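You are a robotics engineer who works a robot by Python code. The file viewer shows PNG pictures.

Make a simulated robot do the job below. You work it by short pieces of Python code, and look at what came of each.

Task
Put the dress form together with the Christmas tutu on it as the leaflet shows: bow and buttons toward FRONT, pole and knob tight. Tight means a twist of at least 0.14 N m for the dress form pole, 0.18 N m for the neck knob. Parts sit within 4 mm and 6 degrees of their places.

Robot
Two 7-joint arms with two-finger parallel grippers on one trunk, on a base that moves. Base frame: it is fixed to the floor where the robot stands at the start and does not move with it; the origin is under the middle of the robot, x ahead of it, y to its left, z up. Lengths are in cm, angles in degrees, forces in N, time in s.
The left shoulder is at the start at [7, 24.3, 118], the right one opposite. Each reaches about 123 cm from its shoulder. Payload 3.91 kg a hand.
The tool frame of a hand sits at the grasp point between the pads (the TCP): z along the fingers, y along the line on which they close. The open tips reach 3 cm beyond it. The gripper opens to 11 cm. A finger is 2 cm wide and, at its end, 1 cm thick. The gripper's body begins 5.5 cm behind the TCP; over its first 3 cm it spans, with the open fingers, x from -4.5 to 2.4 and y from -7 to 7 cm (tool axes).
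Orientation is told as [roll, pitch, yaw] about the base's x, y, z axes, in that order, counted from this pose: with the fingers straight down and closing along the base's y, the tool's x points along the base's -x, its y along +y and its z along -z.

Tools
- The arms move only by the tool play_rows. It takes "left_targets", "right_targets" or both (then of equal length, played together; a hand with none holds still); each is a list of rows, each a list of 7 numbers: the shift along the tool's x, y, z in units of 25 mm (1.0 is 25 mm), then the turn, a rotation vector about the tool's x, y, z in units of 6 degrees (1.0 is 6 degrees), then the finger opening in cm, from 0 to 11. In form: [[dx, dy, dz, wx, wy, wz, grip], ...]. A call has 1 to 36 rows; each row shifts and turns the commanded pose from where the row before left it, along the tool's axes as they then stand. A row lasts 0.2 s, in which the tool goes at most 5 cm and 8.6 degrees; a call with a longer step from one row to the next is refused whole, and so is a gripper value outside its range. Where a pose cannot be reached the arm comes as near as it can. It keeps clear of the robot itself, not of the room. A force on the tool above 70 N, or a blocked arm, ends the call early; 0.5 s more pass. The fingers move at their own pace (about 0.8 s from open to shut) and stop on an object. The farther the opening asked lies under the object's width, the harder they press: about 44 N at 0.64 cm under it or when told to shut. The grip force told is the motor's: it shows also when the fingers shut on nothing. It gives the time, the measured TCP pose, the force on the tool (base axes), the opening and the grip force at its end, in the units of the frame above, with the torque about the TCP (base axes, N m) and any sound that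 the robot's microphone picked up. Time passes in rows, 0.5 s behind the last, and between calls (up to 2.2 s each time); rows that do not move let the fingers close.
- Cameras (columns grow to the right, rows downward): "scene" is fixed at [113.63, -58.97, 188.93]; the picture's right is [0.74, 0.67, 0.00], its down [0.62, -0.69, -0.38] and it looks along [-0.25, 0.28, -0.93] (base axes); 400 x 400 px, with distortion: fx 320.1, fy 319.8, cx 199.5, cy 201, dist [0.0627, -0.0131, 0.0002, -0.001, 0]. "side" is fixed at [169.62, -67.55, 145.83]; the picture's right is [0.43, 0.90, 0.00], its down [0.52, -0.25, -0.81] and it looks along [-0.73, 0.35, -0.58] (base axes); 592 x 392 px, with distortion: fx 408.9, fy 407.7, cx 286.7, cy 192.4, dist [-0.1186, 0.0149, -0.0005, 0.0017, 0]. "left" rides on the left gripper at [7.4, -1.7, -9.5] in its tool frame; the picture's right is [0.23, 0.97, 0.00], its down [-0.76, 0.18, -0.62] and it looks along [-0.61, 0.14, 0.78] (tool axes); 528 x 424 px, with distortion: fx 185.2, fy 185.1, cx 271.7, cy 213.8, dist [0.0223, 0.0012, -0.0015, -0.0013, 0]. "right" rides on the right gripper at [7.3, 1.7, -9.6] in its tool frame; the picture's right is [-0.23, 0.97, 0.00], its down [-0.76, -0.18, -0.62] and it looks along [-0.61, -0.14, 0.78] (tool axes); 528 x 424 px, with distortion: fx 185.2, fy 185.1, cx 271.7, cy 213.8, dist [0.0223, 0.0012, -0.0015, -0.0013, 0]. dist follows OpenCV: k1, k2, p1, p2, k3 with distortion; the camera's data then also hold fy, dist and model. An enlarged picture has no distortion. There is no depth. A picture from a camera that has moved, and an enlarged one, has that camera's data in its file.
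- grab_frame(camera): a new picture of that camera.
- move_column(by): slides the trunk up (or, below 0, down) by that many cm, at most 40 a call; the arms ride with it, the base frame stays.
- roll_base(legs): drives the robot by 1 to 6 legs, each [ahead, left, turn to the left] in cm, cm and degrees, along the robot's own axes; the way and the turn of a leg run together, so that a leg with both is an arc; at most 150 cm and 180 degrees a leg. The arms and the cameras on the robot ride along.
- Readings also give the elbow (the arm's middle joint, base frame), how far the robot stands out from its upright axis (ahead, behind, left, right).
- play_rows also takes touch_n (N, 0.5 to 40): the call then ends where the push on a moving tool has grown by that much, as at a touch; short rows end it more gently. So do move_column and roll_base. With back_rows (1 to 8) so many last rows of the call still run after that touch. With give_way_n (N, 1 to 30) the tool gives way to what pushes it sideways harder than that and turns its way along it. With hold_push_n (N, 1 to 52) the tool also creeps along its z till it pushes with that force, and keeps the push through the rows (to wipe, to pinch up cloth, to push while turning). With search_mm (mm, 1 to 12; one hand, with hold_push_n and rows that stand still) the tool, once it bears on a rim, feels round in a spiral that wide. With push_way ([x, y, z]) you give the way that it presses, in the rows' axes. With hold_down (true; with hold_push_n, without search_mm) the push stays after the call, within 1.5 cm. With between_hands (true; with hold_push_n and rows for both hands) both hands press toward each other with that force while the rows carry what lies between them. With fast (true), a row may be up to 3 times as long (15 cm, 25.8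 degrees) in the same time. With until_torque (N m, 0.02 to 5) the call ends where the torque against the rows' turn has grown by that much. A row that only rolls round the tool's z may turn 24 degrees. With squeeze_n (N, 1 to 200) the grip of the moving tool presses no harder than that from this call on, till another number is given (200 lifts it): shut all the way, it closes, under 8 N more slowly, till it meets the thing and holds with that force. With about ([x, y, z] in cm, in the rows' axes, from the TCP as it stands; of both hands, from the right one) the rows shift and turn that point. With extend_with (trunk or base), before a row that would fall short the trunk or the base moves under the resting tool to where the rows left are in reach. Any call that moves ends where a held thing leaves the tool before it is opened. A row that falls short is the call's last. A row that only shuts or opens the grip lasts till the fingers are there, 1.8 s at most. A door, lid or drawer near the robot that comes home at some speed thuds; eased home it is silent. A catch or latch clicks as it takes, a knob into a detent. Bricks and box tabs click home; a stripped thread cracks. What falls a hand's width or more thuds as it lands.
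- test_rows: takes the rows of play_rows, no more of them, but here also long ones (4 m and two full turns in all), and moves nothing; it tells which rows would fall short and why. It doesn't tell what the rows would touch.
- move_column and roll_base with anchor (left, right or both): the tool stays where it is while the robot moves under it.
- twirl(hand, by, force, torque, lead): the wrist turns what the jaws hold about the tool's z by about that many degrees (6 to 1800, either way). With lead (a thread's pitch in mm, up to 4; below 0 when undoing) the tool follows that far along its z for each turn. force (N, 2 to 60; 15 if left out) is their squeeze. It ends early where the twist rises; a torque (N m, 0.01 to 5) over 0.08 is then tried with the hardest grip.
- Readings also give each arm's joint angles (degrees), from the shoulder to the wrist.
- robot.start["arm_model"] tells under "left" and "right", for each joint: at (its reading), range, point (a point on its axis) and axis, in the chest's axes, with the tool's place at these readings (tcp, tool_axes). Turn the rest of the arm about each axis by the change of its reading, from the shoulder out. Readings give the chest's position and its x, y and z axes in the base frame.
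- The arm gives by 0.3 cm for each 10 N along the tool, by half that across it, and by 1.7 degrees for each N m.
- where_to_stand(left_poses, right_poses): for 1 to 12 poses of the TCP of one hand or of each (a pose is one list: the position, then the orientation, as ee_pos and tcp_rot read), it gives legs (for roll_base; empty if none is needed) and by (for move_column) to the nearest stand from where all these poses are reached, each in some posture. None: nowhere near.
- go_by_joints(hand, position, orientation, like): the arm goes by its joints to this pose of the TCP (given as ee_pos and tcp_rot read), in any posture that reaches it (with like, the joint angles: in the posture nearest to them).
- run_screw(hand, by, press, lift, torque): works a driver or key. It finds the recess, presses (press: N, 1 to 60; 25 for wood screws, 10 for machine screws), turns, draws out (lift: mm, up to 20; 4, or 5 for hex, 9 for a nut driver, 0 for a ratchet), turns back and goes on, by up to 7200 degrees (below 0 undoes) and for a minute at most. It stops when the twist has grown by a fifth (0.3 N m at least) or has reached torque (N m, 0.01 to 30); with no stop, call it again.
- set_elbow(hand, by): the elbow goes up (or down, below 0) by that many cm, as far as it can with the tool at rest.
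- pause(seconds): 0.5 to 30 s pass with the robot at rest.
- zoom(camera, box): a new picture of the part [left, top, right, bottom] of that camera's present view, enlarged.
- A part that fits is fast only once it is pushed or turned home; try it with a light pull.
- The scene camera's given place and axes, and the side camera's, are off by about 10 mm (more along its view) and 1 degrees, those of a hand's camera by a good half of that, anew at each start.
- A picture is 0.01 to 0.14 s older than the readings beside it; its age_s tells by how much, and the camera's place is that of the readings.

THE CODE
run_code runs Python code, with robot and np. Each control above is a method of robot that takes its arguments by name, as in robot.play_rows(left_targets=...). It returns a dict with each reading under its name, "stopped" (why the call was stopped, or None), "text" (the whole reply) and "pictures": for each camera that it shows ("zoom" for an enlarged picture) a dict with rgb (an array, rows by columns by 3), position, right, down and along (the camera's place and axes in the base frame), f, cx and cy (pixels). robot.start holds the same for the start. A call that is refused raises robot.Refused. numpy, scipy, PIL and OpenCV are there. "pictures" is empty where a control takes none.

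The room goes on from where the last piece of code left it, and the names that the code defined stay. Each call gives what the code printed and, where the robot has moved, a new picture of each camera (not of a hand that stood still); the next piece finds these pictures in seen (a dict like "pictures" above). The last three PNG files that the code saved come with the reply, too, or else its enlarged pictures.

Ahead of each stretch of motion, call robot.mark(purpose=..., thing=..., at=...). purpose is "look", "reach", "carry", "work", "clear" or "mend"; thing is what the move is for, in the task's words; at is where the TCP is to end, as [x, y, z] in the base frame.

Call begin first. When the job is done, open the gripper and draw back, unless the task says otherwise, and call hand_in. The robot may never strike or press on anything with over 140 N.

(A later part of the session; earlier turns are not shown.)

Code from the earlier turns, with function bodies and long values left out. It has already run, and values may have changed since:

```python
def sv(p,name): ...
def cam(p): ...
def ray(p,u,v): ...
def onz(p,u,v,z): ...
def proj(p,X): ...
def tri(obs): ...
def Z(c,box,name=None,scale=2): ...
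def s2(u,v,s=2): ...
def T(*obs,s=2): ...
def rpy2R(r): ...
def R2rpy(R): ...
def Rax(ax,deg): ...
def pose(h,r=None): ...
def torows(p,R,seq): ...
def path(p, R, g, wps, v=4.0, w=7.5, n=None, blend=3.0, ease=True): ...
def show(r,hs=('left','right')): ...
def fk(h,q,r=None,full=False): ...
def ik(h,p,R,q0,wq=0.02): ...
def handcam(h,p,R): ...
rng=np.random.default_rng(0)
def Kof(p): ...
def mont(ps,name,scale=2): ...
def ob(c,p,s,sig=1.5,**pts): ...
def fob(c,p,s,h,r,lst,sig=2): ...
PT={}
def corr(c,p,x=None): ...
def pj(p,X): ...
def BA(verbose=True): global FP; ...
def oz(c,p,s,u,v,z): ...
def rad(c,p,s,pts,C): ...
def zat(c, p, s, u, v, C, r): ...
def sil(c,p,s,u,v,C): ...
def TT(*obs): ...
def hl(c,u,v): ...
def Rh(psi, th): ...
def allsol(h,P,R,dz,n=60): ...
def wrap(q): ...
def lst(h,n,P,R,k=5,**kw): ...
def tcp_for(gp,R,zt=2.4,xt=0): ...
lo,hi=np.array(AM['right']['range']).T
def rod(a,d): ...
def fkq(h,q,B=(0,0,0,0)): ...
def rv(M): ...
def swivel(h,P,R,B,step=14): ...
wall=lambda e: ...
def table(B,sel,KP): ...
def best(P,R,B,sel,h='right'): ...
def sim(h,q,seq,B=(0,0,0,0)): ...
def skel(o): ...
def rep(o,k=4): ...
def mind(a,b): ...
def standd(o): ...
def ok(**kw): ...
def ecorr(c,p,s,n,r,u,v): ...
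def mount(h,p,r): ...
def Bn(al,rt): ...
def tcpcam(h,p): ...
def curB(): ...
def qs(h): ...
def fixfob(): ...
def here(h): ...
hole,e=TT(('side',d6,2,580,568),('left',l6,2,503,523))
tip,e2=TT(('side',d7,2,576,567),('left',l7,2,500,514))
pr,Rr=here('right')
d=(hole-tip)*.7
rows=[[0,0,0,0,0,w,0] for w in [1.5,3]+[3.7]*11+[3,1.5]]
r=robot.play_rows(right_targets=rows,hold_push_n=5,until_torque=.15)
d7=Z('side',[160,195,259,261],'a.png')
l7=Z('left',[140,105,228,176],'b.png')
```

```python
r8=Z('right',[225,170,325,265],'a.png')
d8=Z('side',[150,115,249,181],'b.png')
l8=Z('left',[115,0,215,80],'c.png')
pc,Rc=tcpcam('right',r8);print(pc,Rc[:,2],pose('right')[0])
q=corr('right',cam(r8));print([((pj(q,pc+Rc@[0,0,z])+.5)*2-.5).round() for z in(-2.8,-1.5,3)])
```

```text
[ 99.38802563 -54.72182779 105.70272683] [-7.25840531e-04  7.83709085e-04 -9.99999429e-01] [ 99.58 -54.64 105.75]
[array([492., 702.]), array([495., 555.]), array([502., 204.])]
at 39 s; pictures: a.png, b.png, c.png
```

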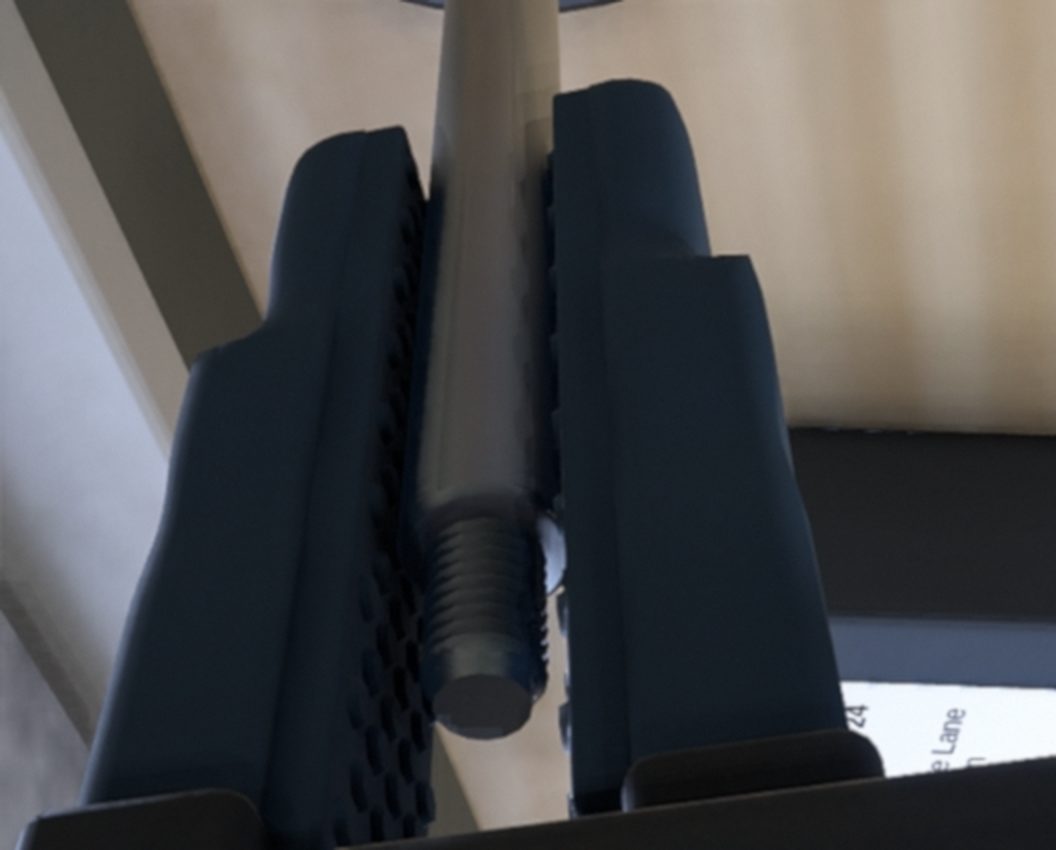

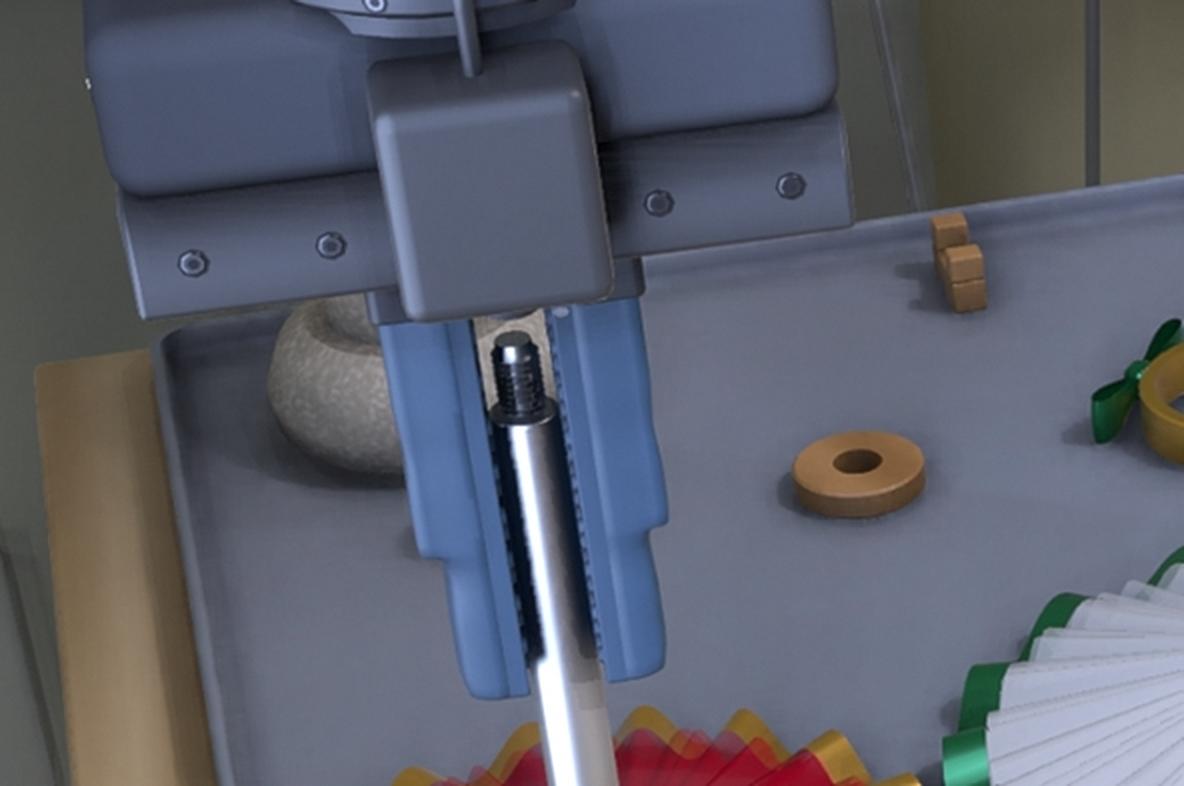

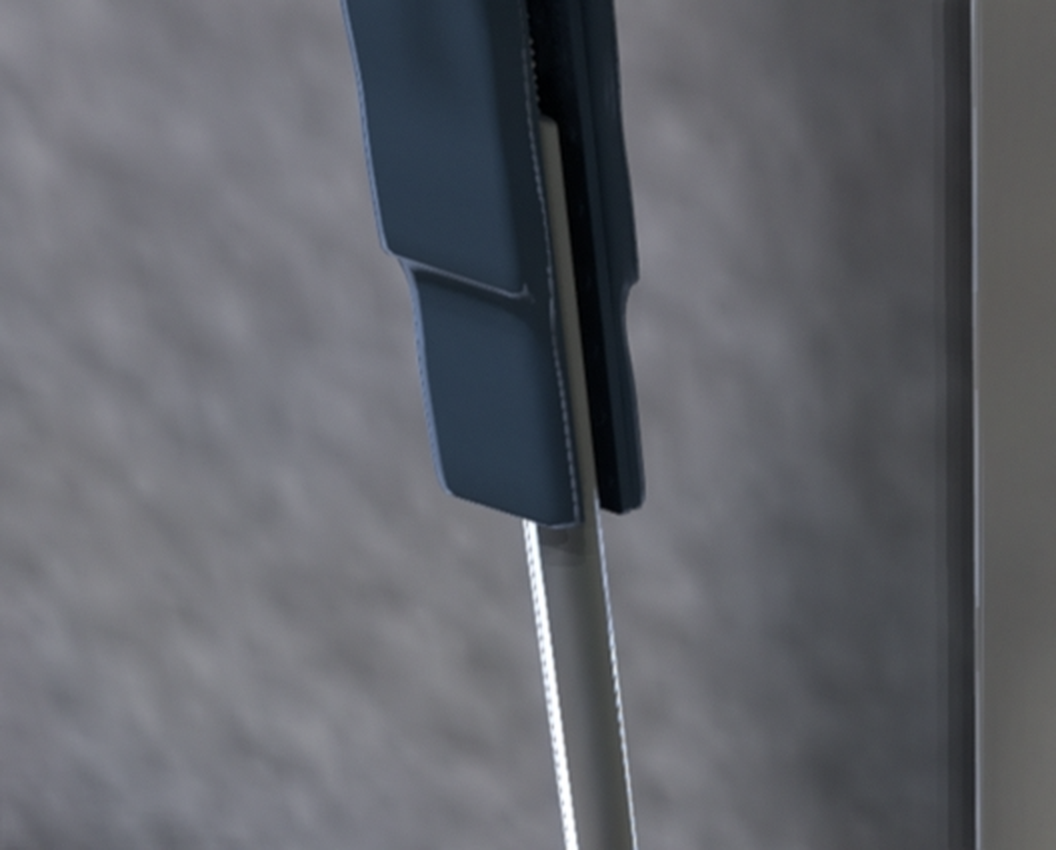

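```python
pr,Rr=pose('right')
robot.mark(purpose='work',thing='dress form pole',at=[99.3,-54.6,105.2])
r=robot.play_rows(right_targets=torows(pr,Rr,[(pr+[.13,0,.04],Rr,0)]));show(r,['right'])
r=robot.twirl(hand='right',by=1500,force=15,torque=.22,lead=1.5);show(r,['right'])
d7=Z('side',[160,195,259,261],'a.png')
l7=Z('left',[140,105,228,176],'b.png')
```

```text
t 39.5 stopped None
right [99.6, -54.64, 105.74] [0.1, 0.2, -9.8] F [5.7, 1.0, 0.0] T [-0.22, 0.25, 0.01] open 1.15 gf 43.8 
   q [99.3, -7.0, 99.2, 53.7, 78.3, 88.7, 144.1] elbow [60.29, -21.25, 126.43]
   right joints allow a turn about the tool's z of: [20.0, -320.0] | stops so far: 1 | chest [1.47, -0.18, 117.91]
t 103.2 stopped None
right [99.3, -54.7, 105.3] [0.4, -0.2, -10.6] F [0.1, 0.1, -0.4] T [-0.03, 0.01, 0.03] open 1.99 gf 0.2 
   q [94.4, -7.7, 89.0, 54.6, 88.4, 93.3, 143.6] elbow [60.78, -20.68, 122.14]
   stops so far: 1 | fingers rolled: 1080.0 | strokes: 7 | chest [1.41, -0.06, 117.97]
at 103 s; pictures: scene, right, side, a.png, b.png
```

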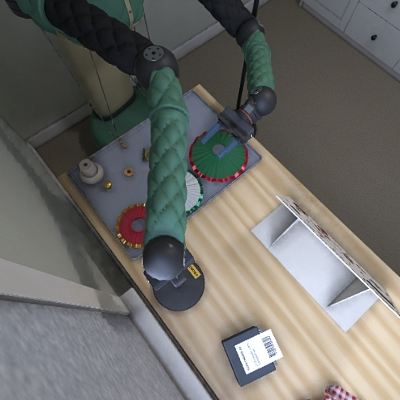

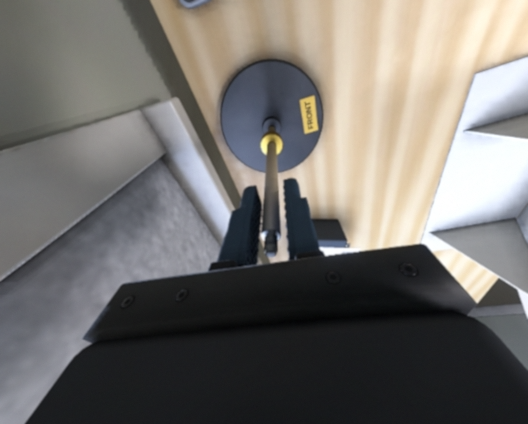

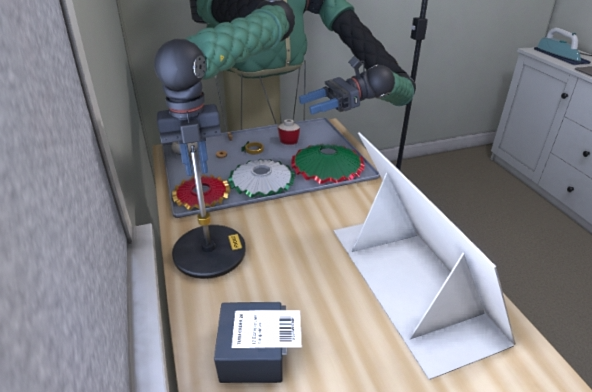

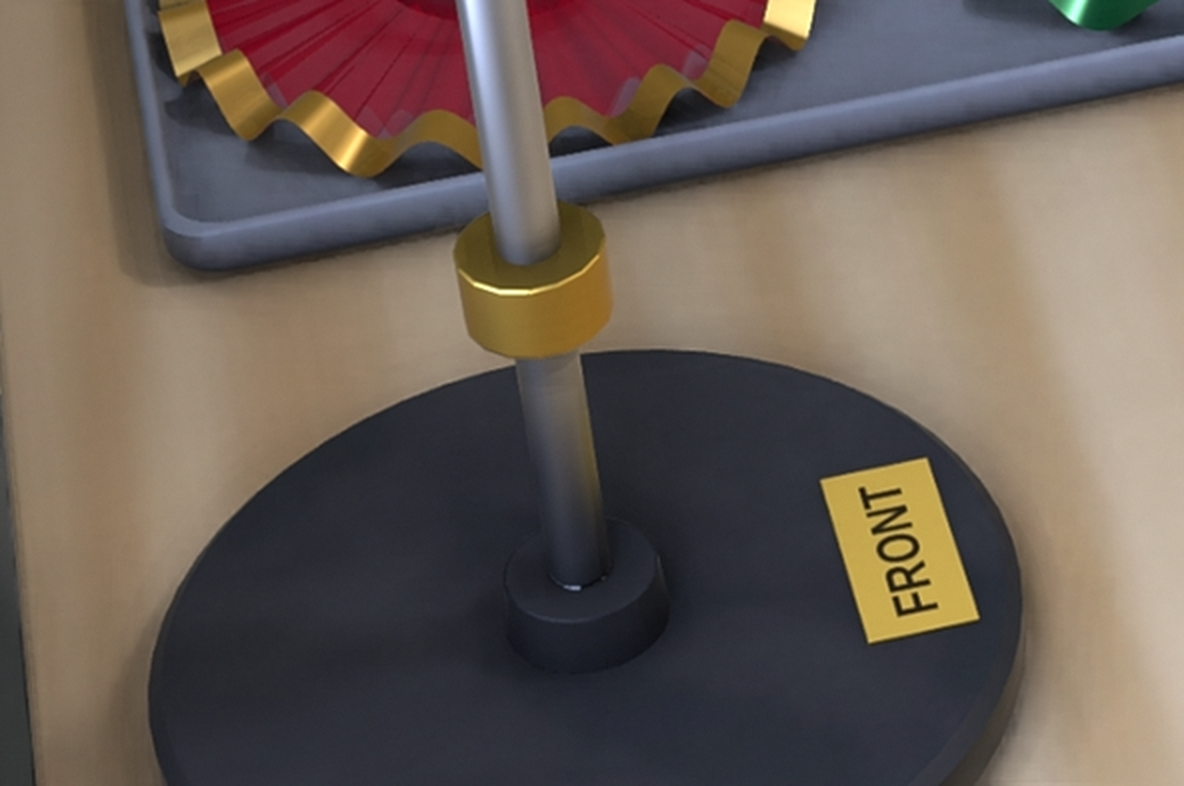

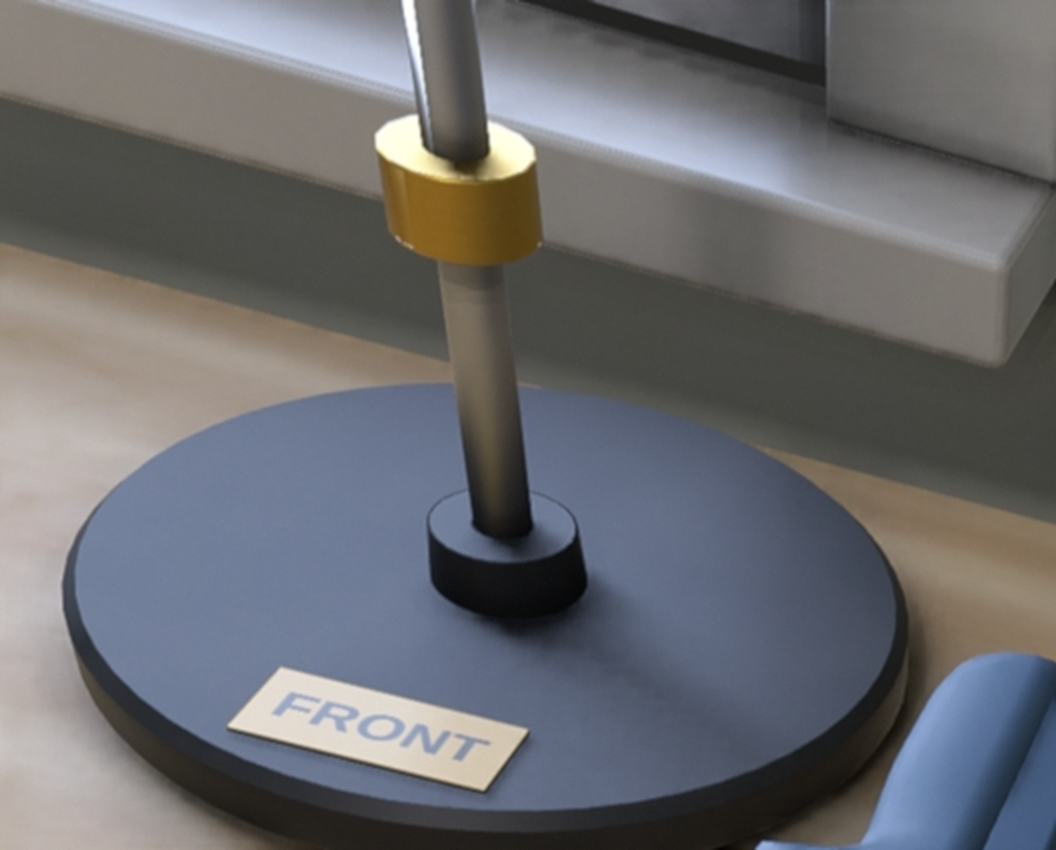

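```python
print(r['text'][-300:])
robot.mark(purpose='work',thing='dress form pole',at=[99.3,-54.6,105.2])
r=robot.twirl(hand='right',by=540,force=15,torque=.22,lead=1.5);show(r,['right'])
d7=Z('side',[160,195,259,261],'a.png')
```

```text
122.14]
trunk travel left (down, up): [-62.4, 31.6]
robot x, y, heading: [0.33, -0.3, 0.2]
stands out: [104.9, 27.0, 45.4, 60.6]
chest position: [1.41, -0.06, 117.97]
chest axes: [[0.9999, 0.0, -0.0122], [0.0, 1.0, 0.0009], [0.0122, -0.0009, 0.9999]]
stops so far: 1
fingers rolled: 1080.0
strokes: 7
t 141.5 stopped the twist at the wrist rose to the torque asked for
right [99.15, -54.49, 105.21] [0.1, -0.9, 107.7] F [0.7, 0.6, -0.4] T [0.0, 0.01, -0.02] open 2.04 gf 0.0 
   q [94.2, -7.4, 88.8, 54.1, 88.5, 94.2, 25.6] elbow [61.03, -20.69, 122.14]
   stops so far: 1 | fingers rolled: 236.0 | strokes: 5 | stopped: the twist at the wrist rose to the torque asked for | chest [1.41, -0.06, 117.97]
at 142 s; pictures: scene, right, side, a.png
```

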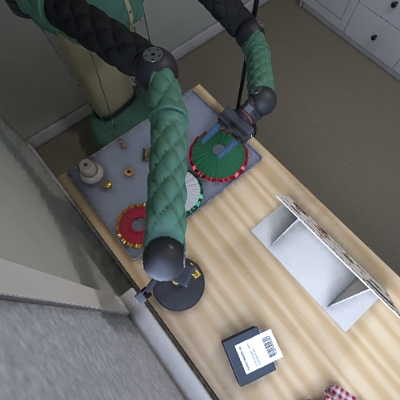

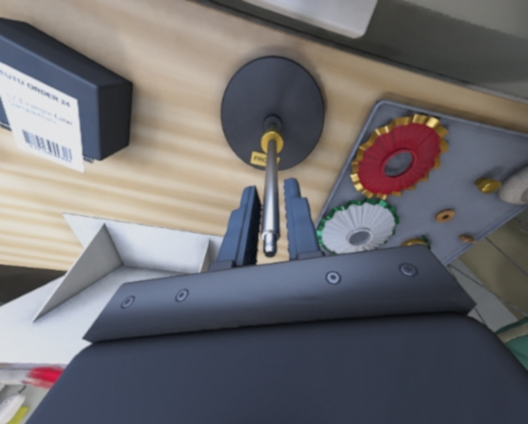

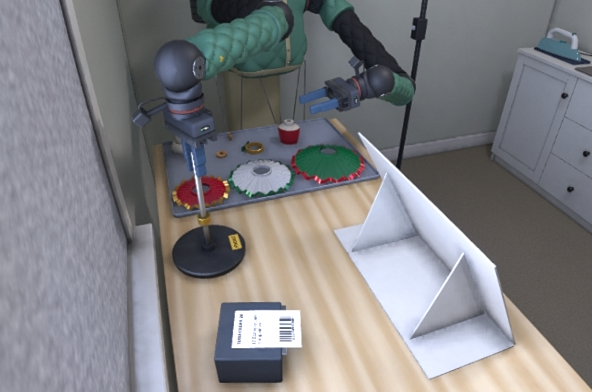

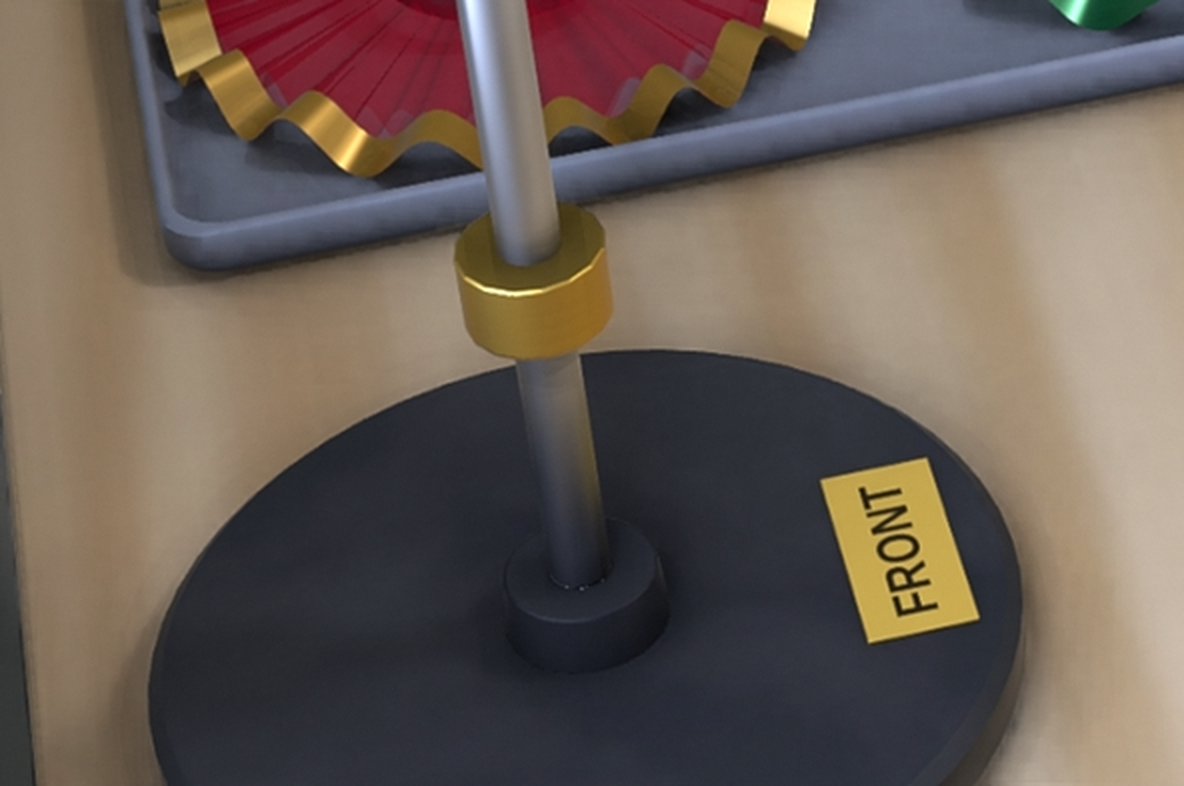

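```python
robot.mark(purpose='clear',thing='dress form pole',at=[99.2,-54.5,133])
r=robot.move_column(by=28);show(r)
d9=Z('side',[155,120,254,186],'a.png')
l9=Z('left',[120,100,260,210],'b.png')
```

```text
t 145.5 stopped None
left [82.12, -18.01, 131.89] [0.7, 80.3, 85.8] F [0.0, -1.0, -0.1] T [0.02, 0.02, 0.0] open 6.02 gf 0.1 
   q [55.1, 15.7, -49.5, 89.4, -72.2, 53.1, -50.0] elbow [51.66, 36.1, 117.37]
right [99.29, -54.64, 133.01] [0.1, -0.9, 107.7] F [-0.8, 0.0, -0.5] T [0.0, 0.01, 0.01] open 2.04 gf 0.0 
   q [94.1, -7.8, 88.7, 55.0, 88.6, 94.2, 25.1] elbow [60.94, -20.86, 149.77]
   stops so far: 1 | chest [1.69, -0.08, 145.79]
at 146 s; pictures: scene, right, left, side, a.png, b.png
```

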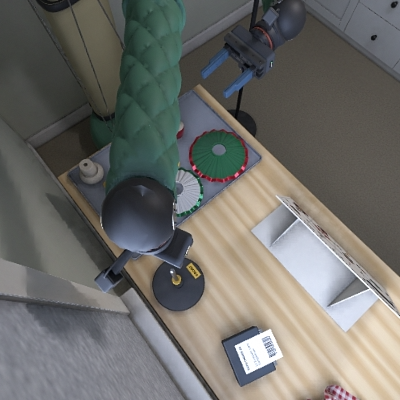

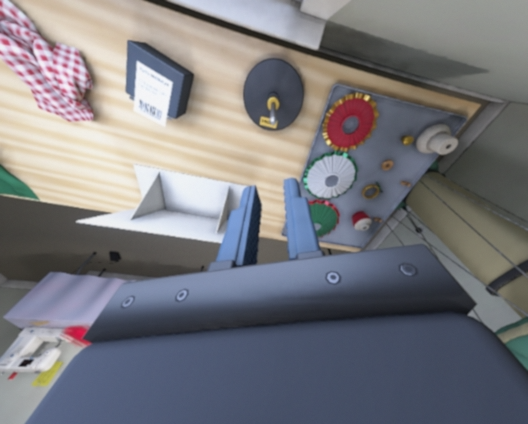

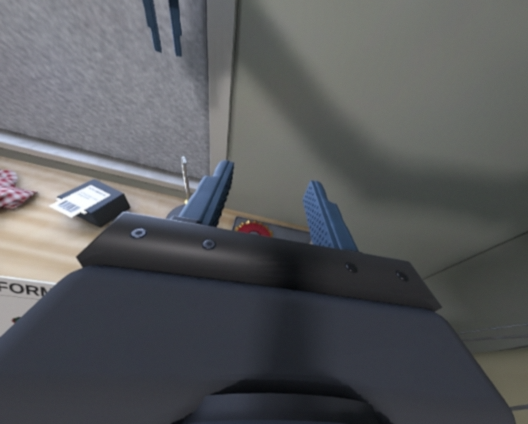

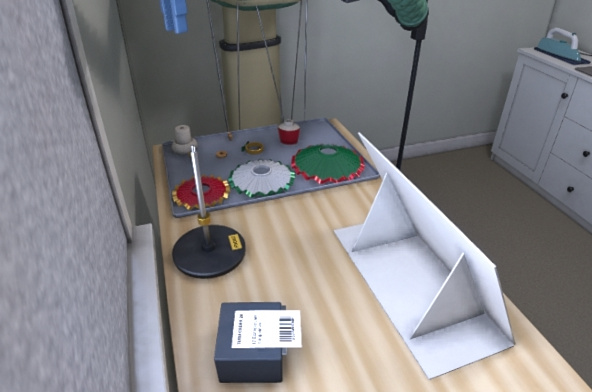

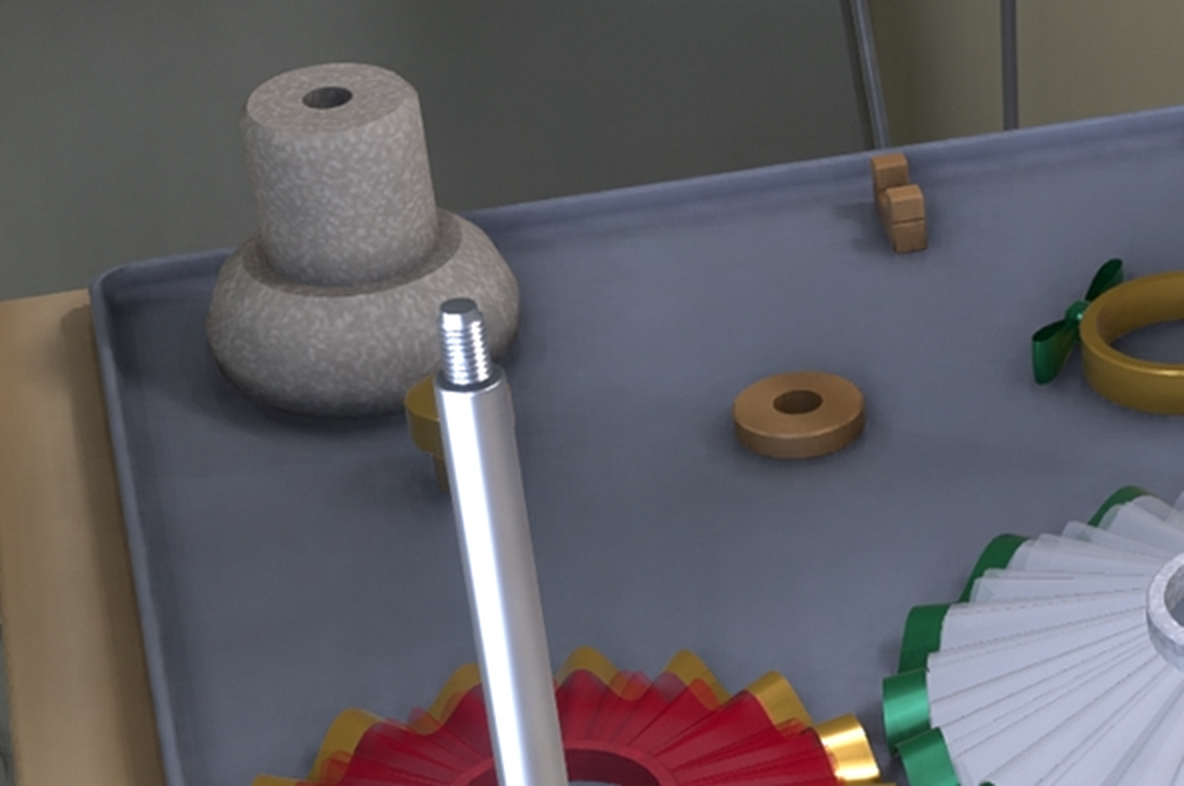

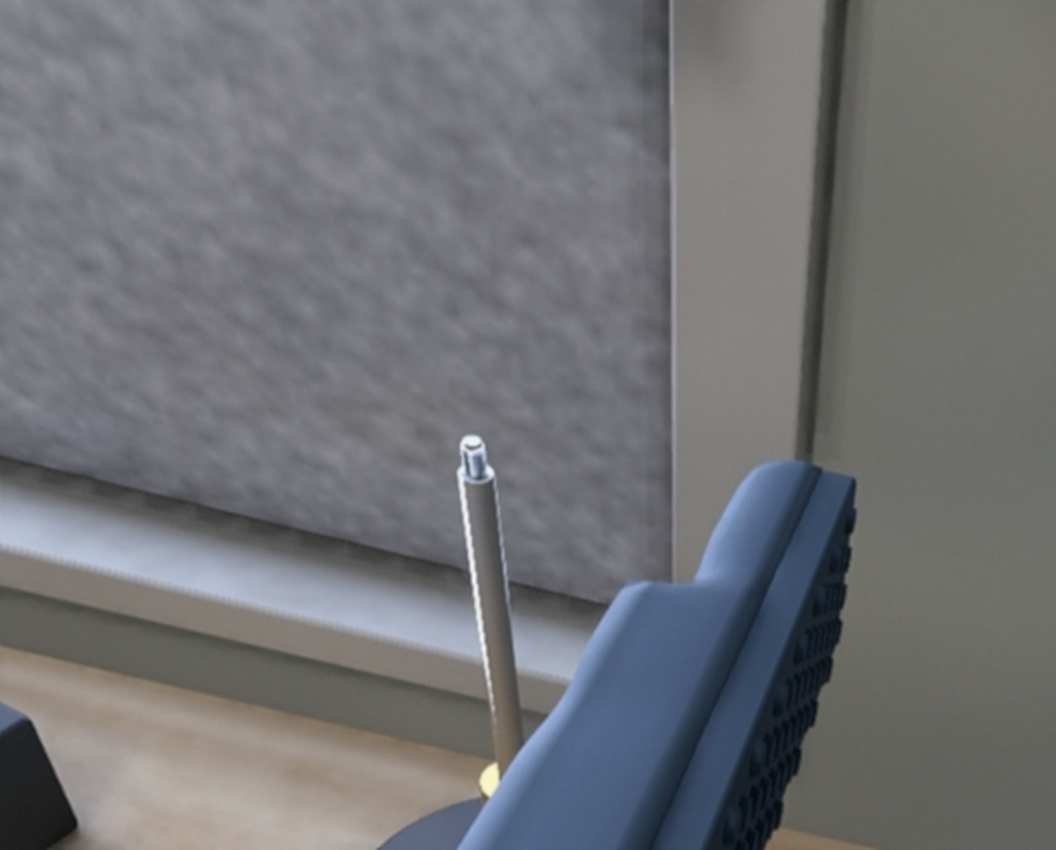

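```python
s9=Z('scene',[145,248,212,315],'a.png')
PTOP,e=TT(('side',d9,2,459,306),('left',l9,2,472,441));print(PTOP,e,sil('side',d9,2,459,306,PT['base']),sil('side',d9,2,469,376,PT['base']),sil('side',d7,2,530,248,PT['base']))
B=curB();print(B,fkq('right',qs('right'),B)[0]-pose('right')[0])
qR=np.array(qs('right'));oL=sim('left',qs('left'),[(*pose('left'),0)],B)[0]
def jline(qa,qb,n=21):
    out=[]
    for t in np.linspace(0,1,n):
        q=qa+(qb-qa)*t;p,R,pts,_=fkq('right',q,B);out.append((q,pts[3],0,np.vstack([pts,p])))
    return out
def chk(o):
    T=np.array([x[3][7] for x in o]);a,b=T[0],T[-1];u=(b-a)/np.linalg.norm(b-a);s=np.clip((T-a)@u,0,np.linalg.norm(b-a));dev=np.linalg.norm(T-a-s[:,None]*u,axis=1).max()
    K=np.vstack([skel(x) for x in o]);pole=np.linspace([99.3,-54.6,83],[99.3,-54.6,108.3],10)
    return dict(dev=round(dev,1),wall=round(min(wall(k) for k in K),1),pole=round(np.linalg.norm(K[:,None]-pole[None],axis=2).min(),1),zmin=round(K[K[:,0]>38,2].min(),1),left=min(mind(x,oL) for x in o))
for psi,th in[(-40,38),(-55,38),(-70,38)]:
    R=Rh(psi,th);P=tcp_for([48.6,-47.7,87],R)-R[:,2]*5+[0,0,4]
    S=[s for s in swivel('right',P,R,B,step=8) if s[0][5]<0 and abs(s[0][2])<90 and wall(s[1])>11]
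    print(psi,P.round(1))
    for s in S[::3]: print('  ',s[0].round().astype(int).tolist(),s[1].round().tolist(),chk(jline(qR,s[0])))
```

```text
[ 99.25 -54.53 108.42] [0.1, 0.1] (0.09, 108.35) (0.07, 107.04) (0.04, 90.92)
(0, 0, 0, 27.889999999999986) [-0.62565623  0.30402111  0.31447455]
-40 [ 45.1 -44.8  96.8]
   [-27, 20, 9, 136, -5, -82, -134] [-12.0, -44.0, 99.0] {'dev': np.float64(42.4), 'wall': np.float64(-24.1), 'pole': np.float64(21.7), 'zmin': np.float64(96.8), 'left': 20}
   [-24, 5, 16, 136, -7, -80, -150] [-11.0, -30.0, 95.0] {'dev': np.float64(36.6), 'wall': np.float64(-19.2), 'pole': np.float64(21.0), 'zmin': np.float64(96.8), 'left': 19}
   [-18, -9, 24, 136, -9, -78, -167] [-6.0, -17.0, 94.0] {'dev': np.float64(31.1), 'wall': np.float64(-14.2), 'pole': np.float64(20.6), 'zmin': np.float64(96.8), 'left': 19}
   [-11, -22, 33, 136, -11, -75, 177] [1.0, -6.0, 95.0] {'dev': np.float64(26.3), 'wall': np.float64(-9.3), 'pole': np.float64(19.5), 'zmin': np.float64(96.8), 'left': 17}
-55 [ 46.  -44.   96.8]
   [-22, 21, 4, 135, -13, -93, -120] [-8.0, -43.0, 98.0] {'dev': np.float64(41.7), 'wall': np.float64(-22.8), 'pole': np.float64(22.3), 'zmin': np.float64(96.8), 'left': 21}
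   [-20, 6, 11, 135, -18, -89, -135] [-7.0, -30.0, 94.0] {'dev': np.float64(36.0), 'wall': np.float64(-18.2), 'pole': np.float64(21.6), 'zmin': np.float64(96.8), 'left': 20}
   [-16, -9, 19, 135, -23, -83, -151] [-4.0, -17.0, 93.0] {'dev': np.float64(30.4), 'wall': np.float64(-13.2), 'pole': np.float64(21.0), 'zmin': np.float64(96.8), 'left': 18}
   [-10, -23, 29, 135, -25, -76, -165] [2.0, -5.0, 95.0] {'dev': np.float64(25.4), 'wall': np.float64(-8.3), 'pole': np.float64(20.2), 'zmin': np.float64(96.8), 'left': 17}
-70 [ 47.  -43.4  96.8]
   [-17, 21, 0, 132, -18, -104, -107] [-3.0, -44.0, 97.0] {'dev': np.float64(40.9), 'wall': np.float64(-21.9), 'pole': np.float64(22.9), 'zmin': np.float64(96.8), 'left': 21}
   [-16, 7, 7, 132, -26, -98, -122] [-3.0, -31.0, 93.0] {'dev': np.float64(35.5), 'wall': np.float64(-17.5), 'pole': np.float64(22.1), 'zmin': np.float64(96.8), 'left': 20}
   [-13, -8, 15, 132, -33, -91, -135] [-1.0, -18.0, 93.0] {'dev': np.float64(30.0), 'wall': np.float64(-12.7), 'pole': np.float64(21.5), 'zmin': np.float64(96.8), 'left': 19}
   [-8, -21, 25, 132, -38, -82, -148] [4.0, -6.0, 95.0] {'dev': np.float64(24.9), 'wall': np.float64(-7.8), 'pole': np.float64(21.1), 'zmin': np.float64(96.8), 'left': 17}
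at 146 s; pictures: a.png
```

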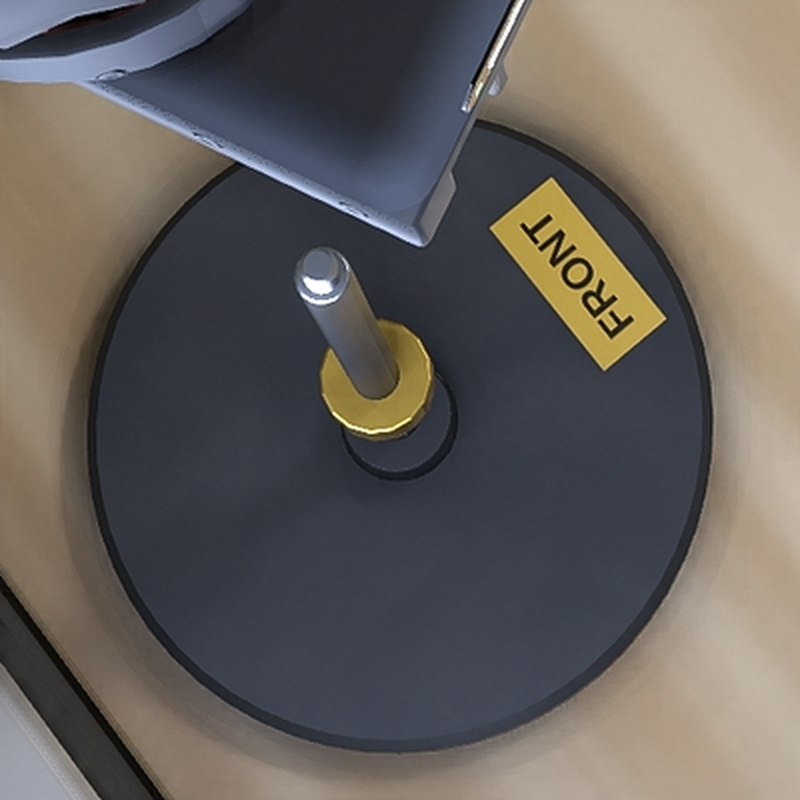

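```python
psi,th=-50,38
RH=Rh(psi,th);PH=tcp_for([48.6,-47.7,87],RH)+[0,0,8]
S=[s for s in swivel('right',PH,RH,B,step=5) if s[0][5]<0 and abs(s[0][2])<90 and wall(s[1])>11]
qH=min(S,key=lambda s:abs(s[0][1]-3))[0];print(qH.round(),PH)
def tl(o): T=np.array([x[3][7] for x in o]);return np.linalg.norm(np.diff(T,axis=0),axis=1).sum()
def cost(qm):
    a=jline(qR,qm,9);b=jline(qm,qH,9);ca,cb=chk(a),chk(b)
    pen=sum(max(0,c['dev']-16)+max(0,12-c['wall'])+max(0,14-c['pole'])+max(0,18-c['left'])+max(0,95-c['zmin']) for c in(ca,cb))
    pen+=max(0,qm[5]+18)+np.maximum(0,lo+6-qm).sum()+np.maximum(0,qm-hi+6).sum()
    return 10*pen+tl(a)+tl(b)+.3*(np.abs(qm-qR).sum()+np.abs(qH-qm).sum())
from scipy.optimize import minimize
bq=np.array([30,-8,22,88,60,-20,-80.]);bc=cost(bq);sg=8
for it in range(1500):
    c=bq+rng.normal(0,sg*(1-it/1600),7)*(rng.random(7)<.5);cc=cost(c)
    if cc<bc:bq,bc=c,cc
qm=bq;a=jline(qR,qm);b=jline(qm,qH);print(qm.round(),bc,chk(a),chk(b),tl(a),tl(b))
for o in(a,b):
    for x in o[::4]:print(x[0].round().astype(int).tolist(),'elbow',x[1].round(),'wrist',x[3][5].round(),'tcp',x[3][7].round())
```

```text
[ -18.    3.   17.  133.  -14.  -85. -145.] [ 47.65022504 -46.56810228  96.89122581]
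[ 44. -17.  42.  67. 111. -19. -83.] 407.749927679812 {'dev': np.float64(14.1), 'wall': np.float64(10.1), 'pole': np.float64(14.1), 'zmin': np.float64(109.6), 'left': 13} {'dev': np.float64(8.3), 'wall': np.float64(16.8), 'pole': np.float64(14.7), 'zmin': np.float64(94.4), 'left': 24} 40.96103275971406 67.6672556192073
[94, -8, 89, 55, 89, 94, 25] elbow [ 62. -21. 149.] wrist [ 99. -55. 152.] tcp [ 99. -54. 133.]
[84, -10, 79, 57, 93, 72, 3] elbow [ 62. -19. 140.] wrist [ 99. -53. 144.] tcp [102. -59. 126.]
[74, -11, 70, 60, 98, 49, -18] elbow [ 60. -17. 132.] wrist [ 98. -49. 135.] tcp [105. -61. 123.]
[64, -13, 61, 62, 102, 27, -40] elbow [ 57. -15. 124.] wrist [ 97. -45. 127.] tcp [108. -59. 121.]
[54, -15, 51, 64, 107, 4, -62] elbow [ 52. -13. 116.] wrist [ 95. -39. 118.] tcp [110. -50. 119.]
[44, -17, 42, 67, 111, -19, -83] elbow [ 46. -11. 110.] wrist [ 91. -32. 110.] tcp [108. -38. 116.]
[44, -17, 42, 67, 111, -19, -83] elbow [ 46. -11. 110.] wrist [ 91. -32. 110.] tcp [108. -38. 116.]
[32, -13, 37, 80, 86, -32, -96] elbow [ 38. -14. 102.] wrist [ 81. -40. 106.] tcp [ 99. -40. 112.]
[19, -9, 32, 93, 61, -45, -108] elbow [ 28. -18.  96.] wrist [ 70. -44. 105.] tcp [ 89. -40. 106.]
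[7, -5, 27, 106, 36, -58, -121] elbow [ 17. -21.  92.] wrist [ 60. -44. 106.] tcp [ 77. -41.  98.]
[-5, -1, 22, 120, 11, -72, -133] elbow [  6. -25.  92.] wrist [ 50. -42. 108.] tcp [ 63. -43.  94.]
[-18, 3, 17, 133, -14, -85, -145] elbow [ -5. -28.  94.] wrist [ 40. -38. 112.] tcp [ 48. -47.  97.]
at 146 s; pictures: none, as the robot has not moved
```

```python
def cost(qm):
    a=jline(qR,qm,11);b=jline(qm,qH,7);ca,cb=chk(a),chk(b)
    pen=sum(max(0,c['dev']-16)+max(0,13-c['wall'])+max(0,14-c['pole'])+max(0,95-c['zmin']) for c in(ca,cb))
    lf=min(np.linalg.norm(skel(x)[:,None]-skel(oL)[None],axis=2).min() for x in a)
    pen+=max(0,13.5-lf)+max(0,qm[5]+20)+np.maximum(0,lo+4-qm).sum()+np.maximum(0,qm-hi+6).sum()
    return 10*pen+tl(a)+tl(b)+.15*(np.abs(qm-qR).sum()+np.abs(qH-qm).sum())
res=[]
for st in([44,-17,42,67,111,-20,-83.],[30,-17,30,85,130,-20,-100.],[40,-17,25,75,60,-20,-50.]):
    bq=np.array(st);bc=cost(bq)
    for it in range(900):
        c=bq+rng.normal(0,8*(1-it/950),7)*(rng.random(7)<.5);cc=cost(c)
        if cc<bc:bq,bc=c,cc
    a=jline(qR,bq);print(bq.round(),round(bc),chk(a),a[-1][3][[3,5,7]].round().tolist());res.append((bc,bq))
```

```text
[  47.  -18.   48.   70.  155.  -21. -115.] 230 {'dev': np.float64(11.9), 'wall': np.float64(12.9), 'pole': np.float64(14.0), 'zmin': np.float64(111.6), 'left': 13} [[48.0, -10.0, 112.0], [90.0, -36.0, 113.0], [103.0, -47.0, 121.0]]
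[  46.  -19.   47.   72.  157.  -20. -111.] 230 {'dev': np.float64(12.3), 'wall': np.float64(13.0), 'pole': np.float64(13.9), 'zmin': np.float64(110.8), 'left': 13} [[47.0, -9.0, 111.0], [90.0, -35.0, 113.0], [102.0, -47.0, 121.0]]
[ 49. -18.  51.  70. 157. -20. -53.] 230 {'dev': np.float64(10.5), 'wall': np.float64(13.0), 'pole': np.float64(14.1), 'zmin': np.float64(113.1), 'left': 13} [[49.0, -10.0, 113.0], [91.0, -38.0, 115.0], [103.0, -50.0, 122.0]]
at 146 s; pictures: none, as the robot has not moved
```

```python
qm=np.array([47,-18,48,70,145,-22,-105.])
a=jline(qR,qm);b=jline(qm,qH,25);print(chk(a),chk(b))
for o in(a,b):
    for x in o[::4]:print(x[0].round().astype(int).tolist(),'elbow',x[1].round(),'wrist',x[3][5].round(),'tcp',x[3][7].round(),mind(x,oL))
seq=[(*fkq('right',x[0],B)[:2],6) for x in b[1:]]
o=sim('right',qm,seq,B);rep(o,3)
rows=np.array(torows(*fkq('right',qm,B)[:2],seq));print(np.linalg.norm(rows[:,:3],axis=1).max()*2.5,np.linalg.norm(rows[:,3:6],axis=1).max()*6)
```

```text
{'dev': np.float64(12.6), 'wall': np.float64(12.1), 'pole': np.float64(14.4), 'zmin': np.float64(111.5), 'left': 13} {'dev': np.float64(9.4), 'wall': np.float64(16.8), 'pole': np.float64(13.9), 'zmin': np.float64(95.2), 'left': 22}
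[94, -8, 89, 55, 89, 94, 25] elbow [ 62. -21. 149.] wrist [ 99. -55. 152.] tcp [ 99. -54. 133.] 24
[85, -10, 81, 58, 100, 71, -1] elbow [ 62. -19. 141.] wrist [ 98. -53. 144.] tcp [104. -58. 126.] 17
[75, -12, 72, 61, 111, 48, -27] elbow [ 60. -17. 133.] wrist [ 97. -50. 136.] tcp [107. -60. 123.] 14
[66, -14, 64, 64, 122, 24, -53] elbow [ 57. -14. 125.] wrist [ 96. -46. 128.] tcp [109. -58. 122.] 14
[56, -16, 56, 67, 134, 1, -79] elbow [ 53. -12. 118.] wrist [ 94. -42. 120.] tcp [108. -53. 122.] 18
[47, -18, 48, 70, 145, -22, -105] elbow [ 48. -10. 112.] wrist [ 91. -36. 113.] tcp [104. -46. 121.] 22
[47, -18, 48, 70, 145, -22, -105] elbow [ 48. -10. 112.] wrist [ 91. -36. 113.] tcp [104. -46. 121.] 22
[36, -15, 43, 80, 118, -32, -112] elbow [ 41. -13. 104.] wrist [ 82. -42. 109.] tcp [ 96. -47. 120.] 31
[25, -11, 38, 91, 92, -43, -118] elbow [ 33. -16.  98.] wrist [ 73. -45. 107.] tcp [ 90. -44. 116.] 31
[15, -8, 32, 101, 65, -53, -125] elbow [ 24. -19.  94.] wrist [ 64. -46. 107.] tcp [ 82. -41. 108.] 33
[4, -4, 27, 112, 39, -64, -132] elbow [ 15. -22.  92.] wrist [ 56. -45. 108.] tcp [ 73. -40. 100.] 40
[-7, -1, 22, 122, 12, -74, -139] elbow [  4. -25.  92.] wrist [ 48. -42. 110.] tcp [ 61. -43.  95.] 47
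[-18, 3, 17, 133, -14, -85, -145] elbow [ -5. -28.  94.] wrist [ 40. -38. 112.] tcp [ 48. -47.  97.] 49
   0 [44, -17, 45, 73, 141, -24, -108] [46.0, -11.0, 109.0] err 0.0
   3 [33, -11, 37, 80, 128, -28, -117] [40.0, -16.0, 102.0] err 0.0
   6 [22, -3, 27, 88, 114, -30, -122] [31.0, -23.0, 97.0] err 0.0
   9 [12, 9, 15, 96, 95, -27, -120] [22.0, -33.0, 94.0] err 0.0
   12 [3, 19, 8, 104, 65, -29, -106] [14.0, -43.0, 95.0] err 0.0
   15 [-4, 23, 6, 112, 40, -44, -103] [8.0, -46.0, 96.0] err 0.0
   18 [-12, 28, 4, 120, 22, -60, -103] [2.0, -50.0, 99.0] err 0.0
   21 [-19, 34, 1, 128, 7, -78, -105] [-3.0, -55.0, 102.0] err 0.0
   23 [-23, 38, -1, 133, -2, -90, -107] [-5.0, -58.0, 105.0] err 0.0
3.520635630136983 11.42936236933165
at 146 s; pictures: none, as the robot has not moved
```

```python
pl,Rl=here('left');LP=np.array([91,-9,131.]);s=path(pl,Rl,6,[(LP,Rh(-84,64),9)])
o=sim('left',qs('left'),s,B);rep(o,2);print([standd(x) for x in o]);print(min(mind(x,o[-1]) for x in a+b))
print(proj(handcam('left',LP,Rh(-84,64)),[[99.3,-54.6,z] for z in(82,95,108,120)]).round())
kw=dict(left_targets=torows(pl,Rl,s))
if min(standd(x) for x in o)>13.5 and ok(**kw):
    robot.mark(purpose='clear',thing='dress form',at=LP.tolist())
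    r=robot.play_rows(**kw);show(r,['left'])
```

```text
0 [56, 16, -50, 88, -73, 53, -50] [53.0, 36.0, 118.0] err 0.0
   2 [60, 19, -52, 86, -76, 55, -45] [54.0, 39.0, 121.0] err 0.0
   4 [63, 21, -54, 83, -80, 57, -41] [55.0, 41.0, 124.0] err 0.0
   5 [64, 22, -54, 83, -81, 57, -41] [55.0, 41.0, 125.0] err 0.0
[14.7, 13.6, 12.5, 11.6, 11.1, 10.9]
26
[[250. 160.]
 [254. 135.]
 [259.  99.]
 [267.  47.]]
at 146 s; pictures: none, as the robot has not moved
```

```python
for LP,hd,th in[([96,-16,131],-90,68),([100,-15,131],-90,68),([97,-18,130],-95,68),([100,-16,128],-92,68)]:
    s=path(pl,Rl,6,[(LP,Rh(hd,th),9)]);o=sim('left',qs('left'),s,B)
    print(LP,o[-1][0].round(),o[-1][1].round(),[standd(x) for x in o],min(mind(x,o[-1]) for x in a+b),proj(handcam('left',np.array(LP),Rh(hd,th)),[[99.3,-54.6,z] for z in(82,95,108,120)]).round().tolist())
```

```text
[96, -16, 131] [ 66.  11. -52.  67. -75.  61. -54.] [ 58.  32. 126.] [15.2, 15.9, 16.9, 18.0, 18.9, 19.3] 24 [[245.0, 187.0], [249.0, 163.0], [254.0, 130.0], [261.0, 82.0]]
[100, -15, 131] [ 68.   8. -51.  58. -73.  64. -60.] [ 59.  29. 128.] [15.3, 16.0, 17.1, 18.2, 19.6, 20.9, 21.3] 27 [[256.0, 187.0], [261.0, 164.0], [269.0, 131.0], [279.0, 85.0]]
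[97, -18, 130] [ 67.   7. -52.  59. -72.  66. -61.] [ 59.  28. 127.] [15.4, 16.7, 18.3, 20.1, 21.7, 22.2] 23 [[239.0, 189.0], [242.0, 165.0], [245.0, 130.0], [250.0, 80.0]]
[100, -16, 128] [ 67.   7. -51.  55. -72.  65. -64.] [ 59.  28. 127.] [15.3, 16.2, 17.5, 18.9, 20.5, 22.0, 22.4] 26 [[253.0, 183.0], [258.0, 158.0], [266.0, 122.0], [276.0, 70.0]]
at 146 s; pictures: none, as the robot has not moved
```

```python
LP=[97,-15,131];s=path(pl,Rl,6,[(LP,Rh(-88,65),9)]);o=sim('left',qs('left'),s,B);print([standd(x) for x in o])
kw=dict(left_targets=torows(pl,Rl,s))
if ok(**kw):
    robot.mark(purpose='clear',thing='dress form',at=LP)
    r=robot.play_rows(**kw);show(r,['left'])
    Pm,Rm,_,_=fkq('right',qm,B);Pm=Pm+[.6,-.3,-.3]
    robot.mark(purpose='reach',thing='dress form hips',at=Pm.round(1).tolist())
    r=robot.go_by_joints(hand='right',position=Pm.tolist(),orientation=R2rpy(Rm).tolist(),like=qm.tolist());show(r,['right'])
```

```text
[15.2, 15.7, 16.6, 17.5, 18.5, 18.8]
t 147.4 stopped None
left [97.1, -14.79, 131.48] [-0.1, 65.0, 91.8] F [-0.2, 0.1, 0.1] T [0.03, -0.02, 0.03] open 9.3 gf 0.1 
   q [67.6, 12.6, -54.0, 68.0, -76.4, 60.8, -51.0] elbow [57.12, 33.24, 127.64]
   left joints allow a turn about the tool's z of: [120.0, -280.0] | stops so far: 1 | chest [1.91, -0.09, 145.82]
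Traceback (most recent call last):
  File "code55", line 9, in <module>
    r=robot.go_by_joints(hand='right',position=Pm.tolist(),orientation=R2rpy(Rm).tolist(),like=qm.tolist());show(r,['right'])
Refused: it found no way there; nothing moved
at 147 s; pictures: scene, left, side
```

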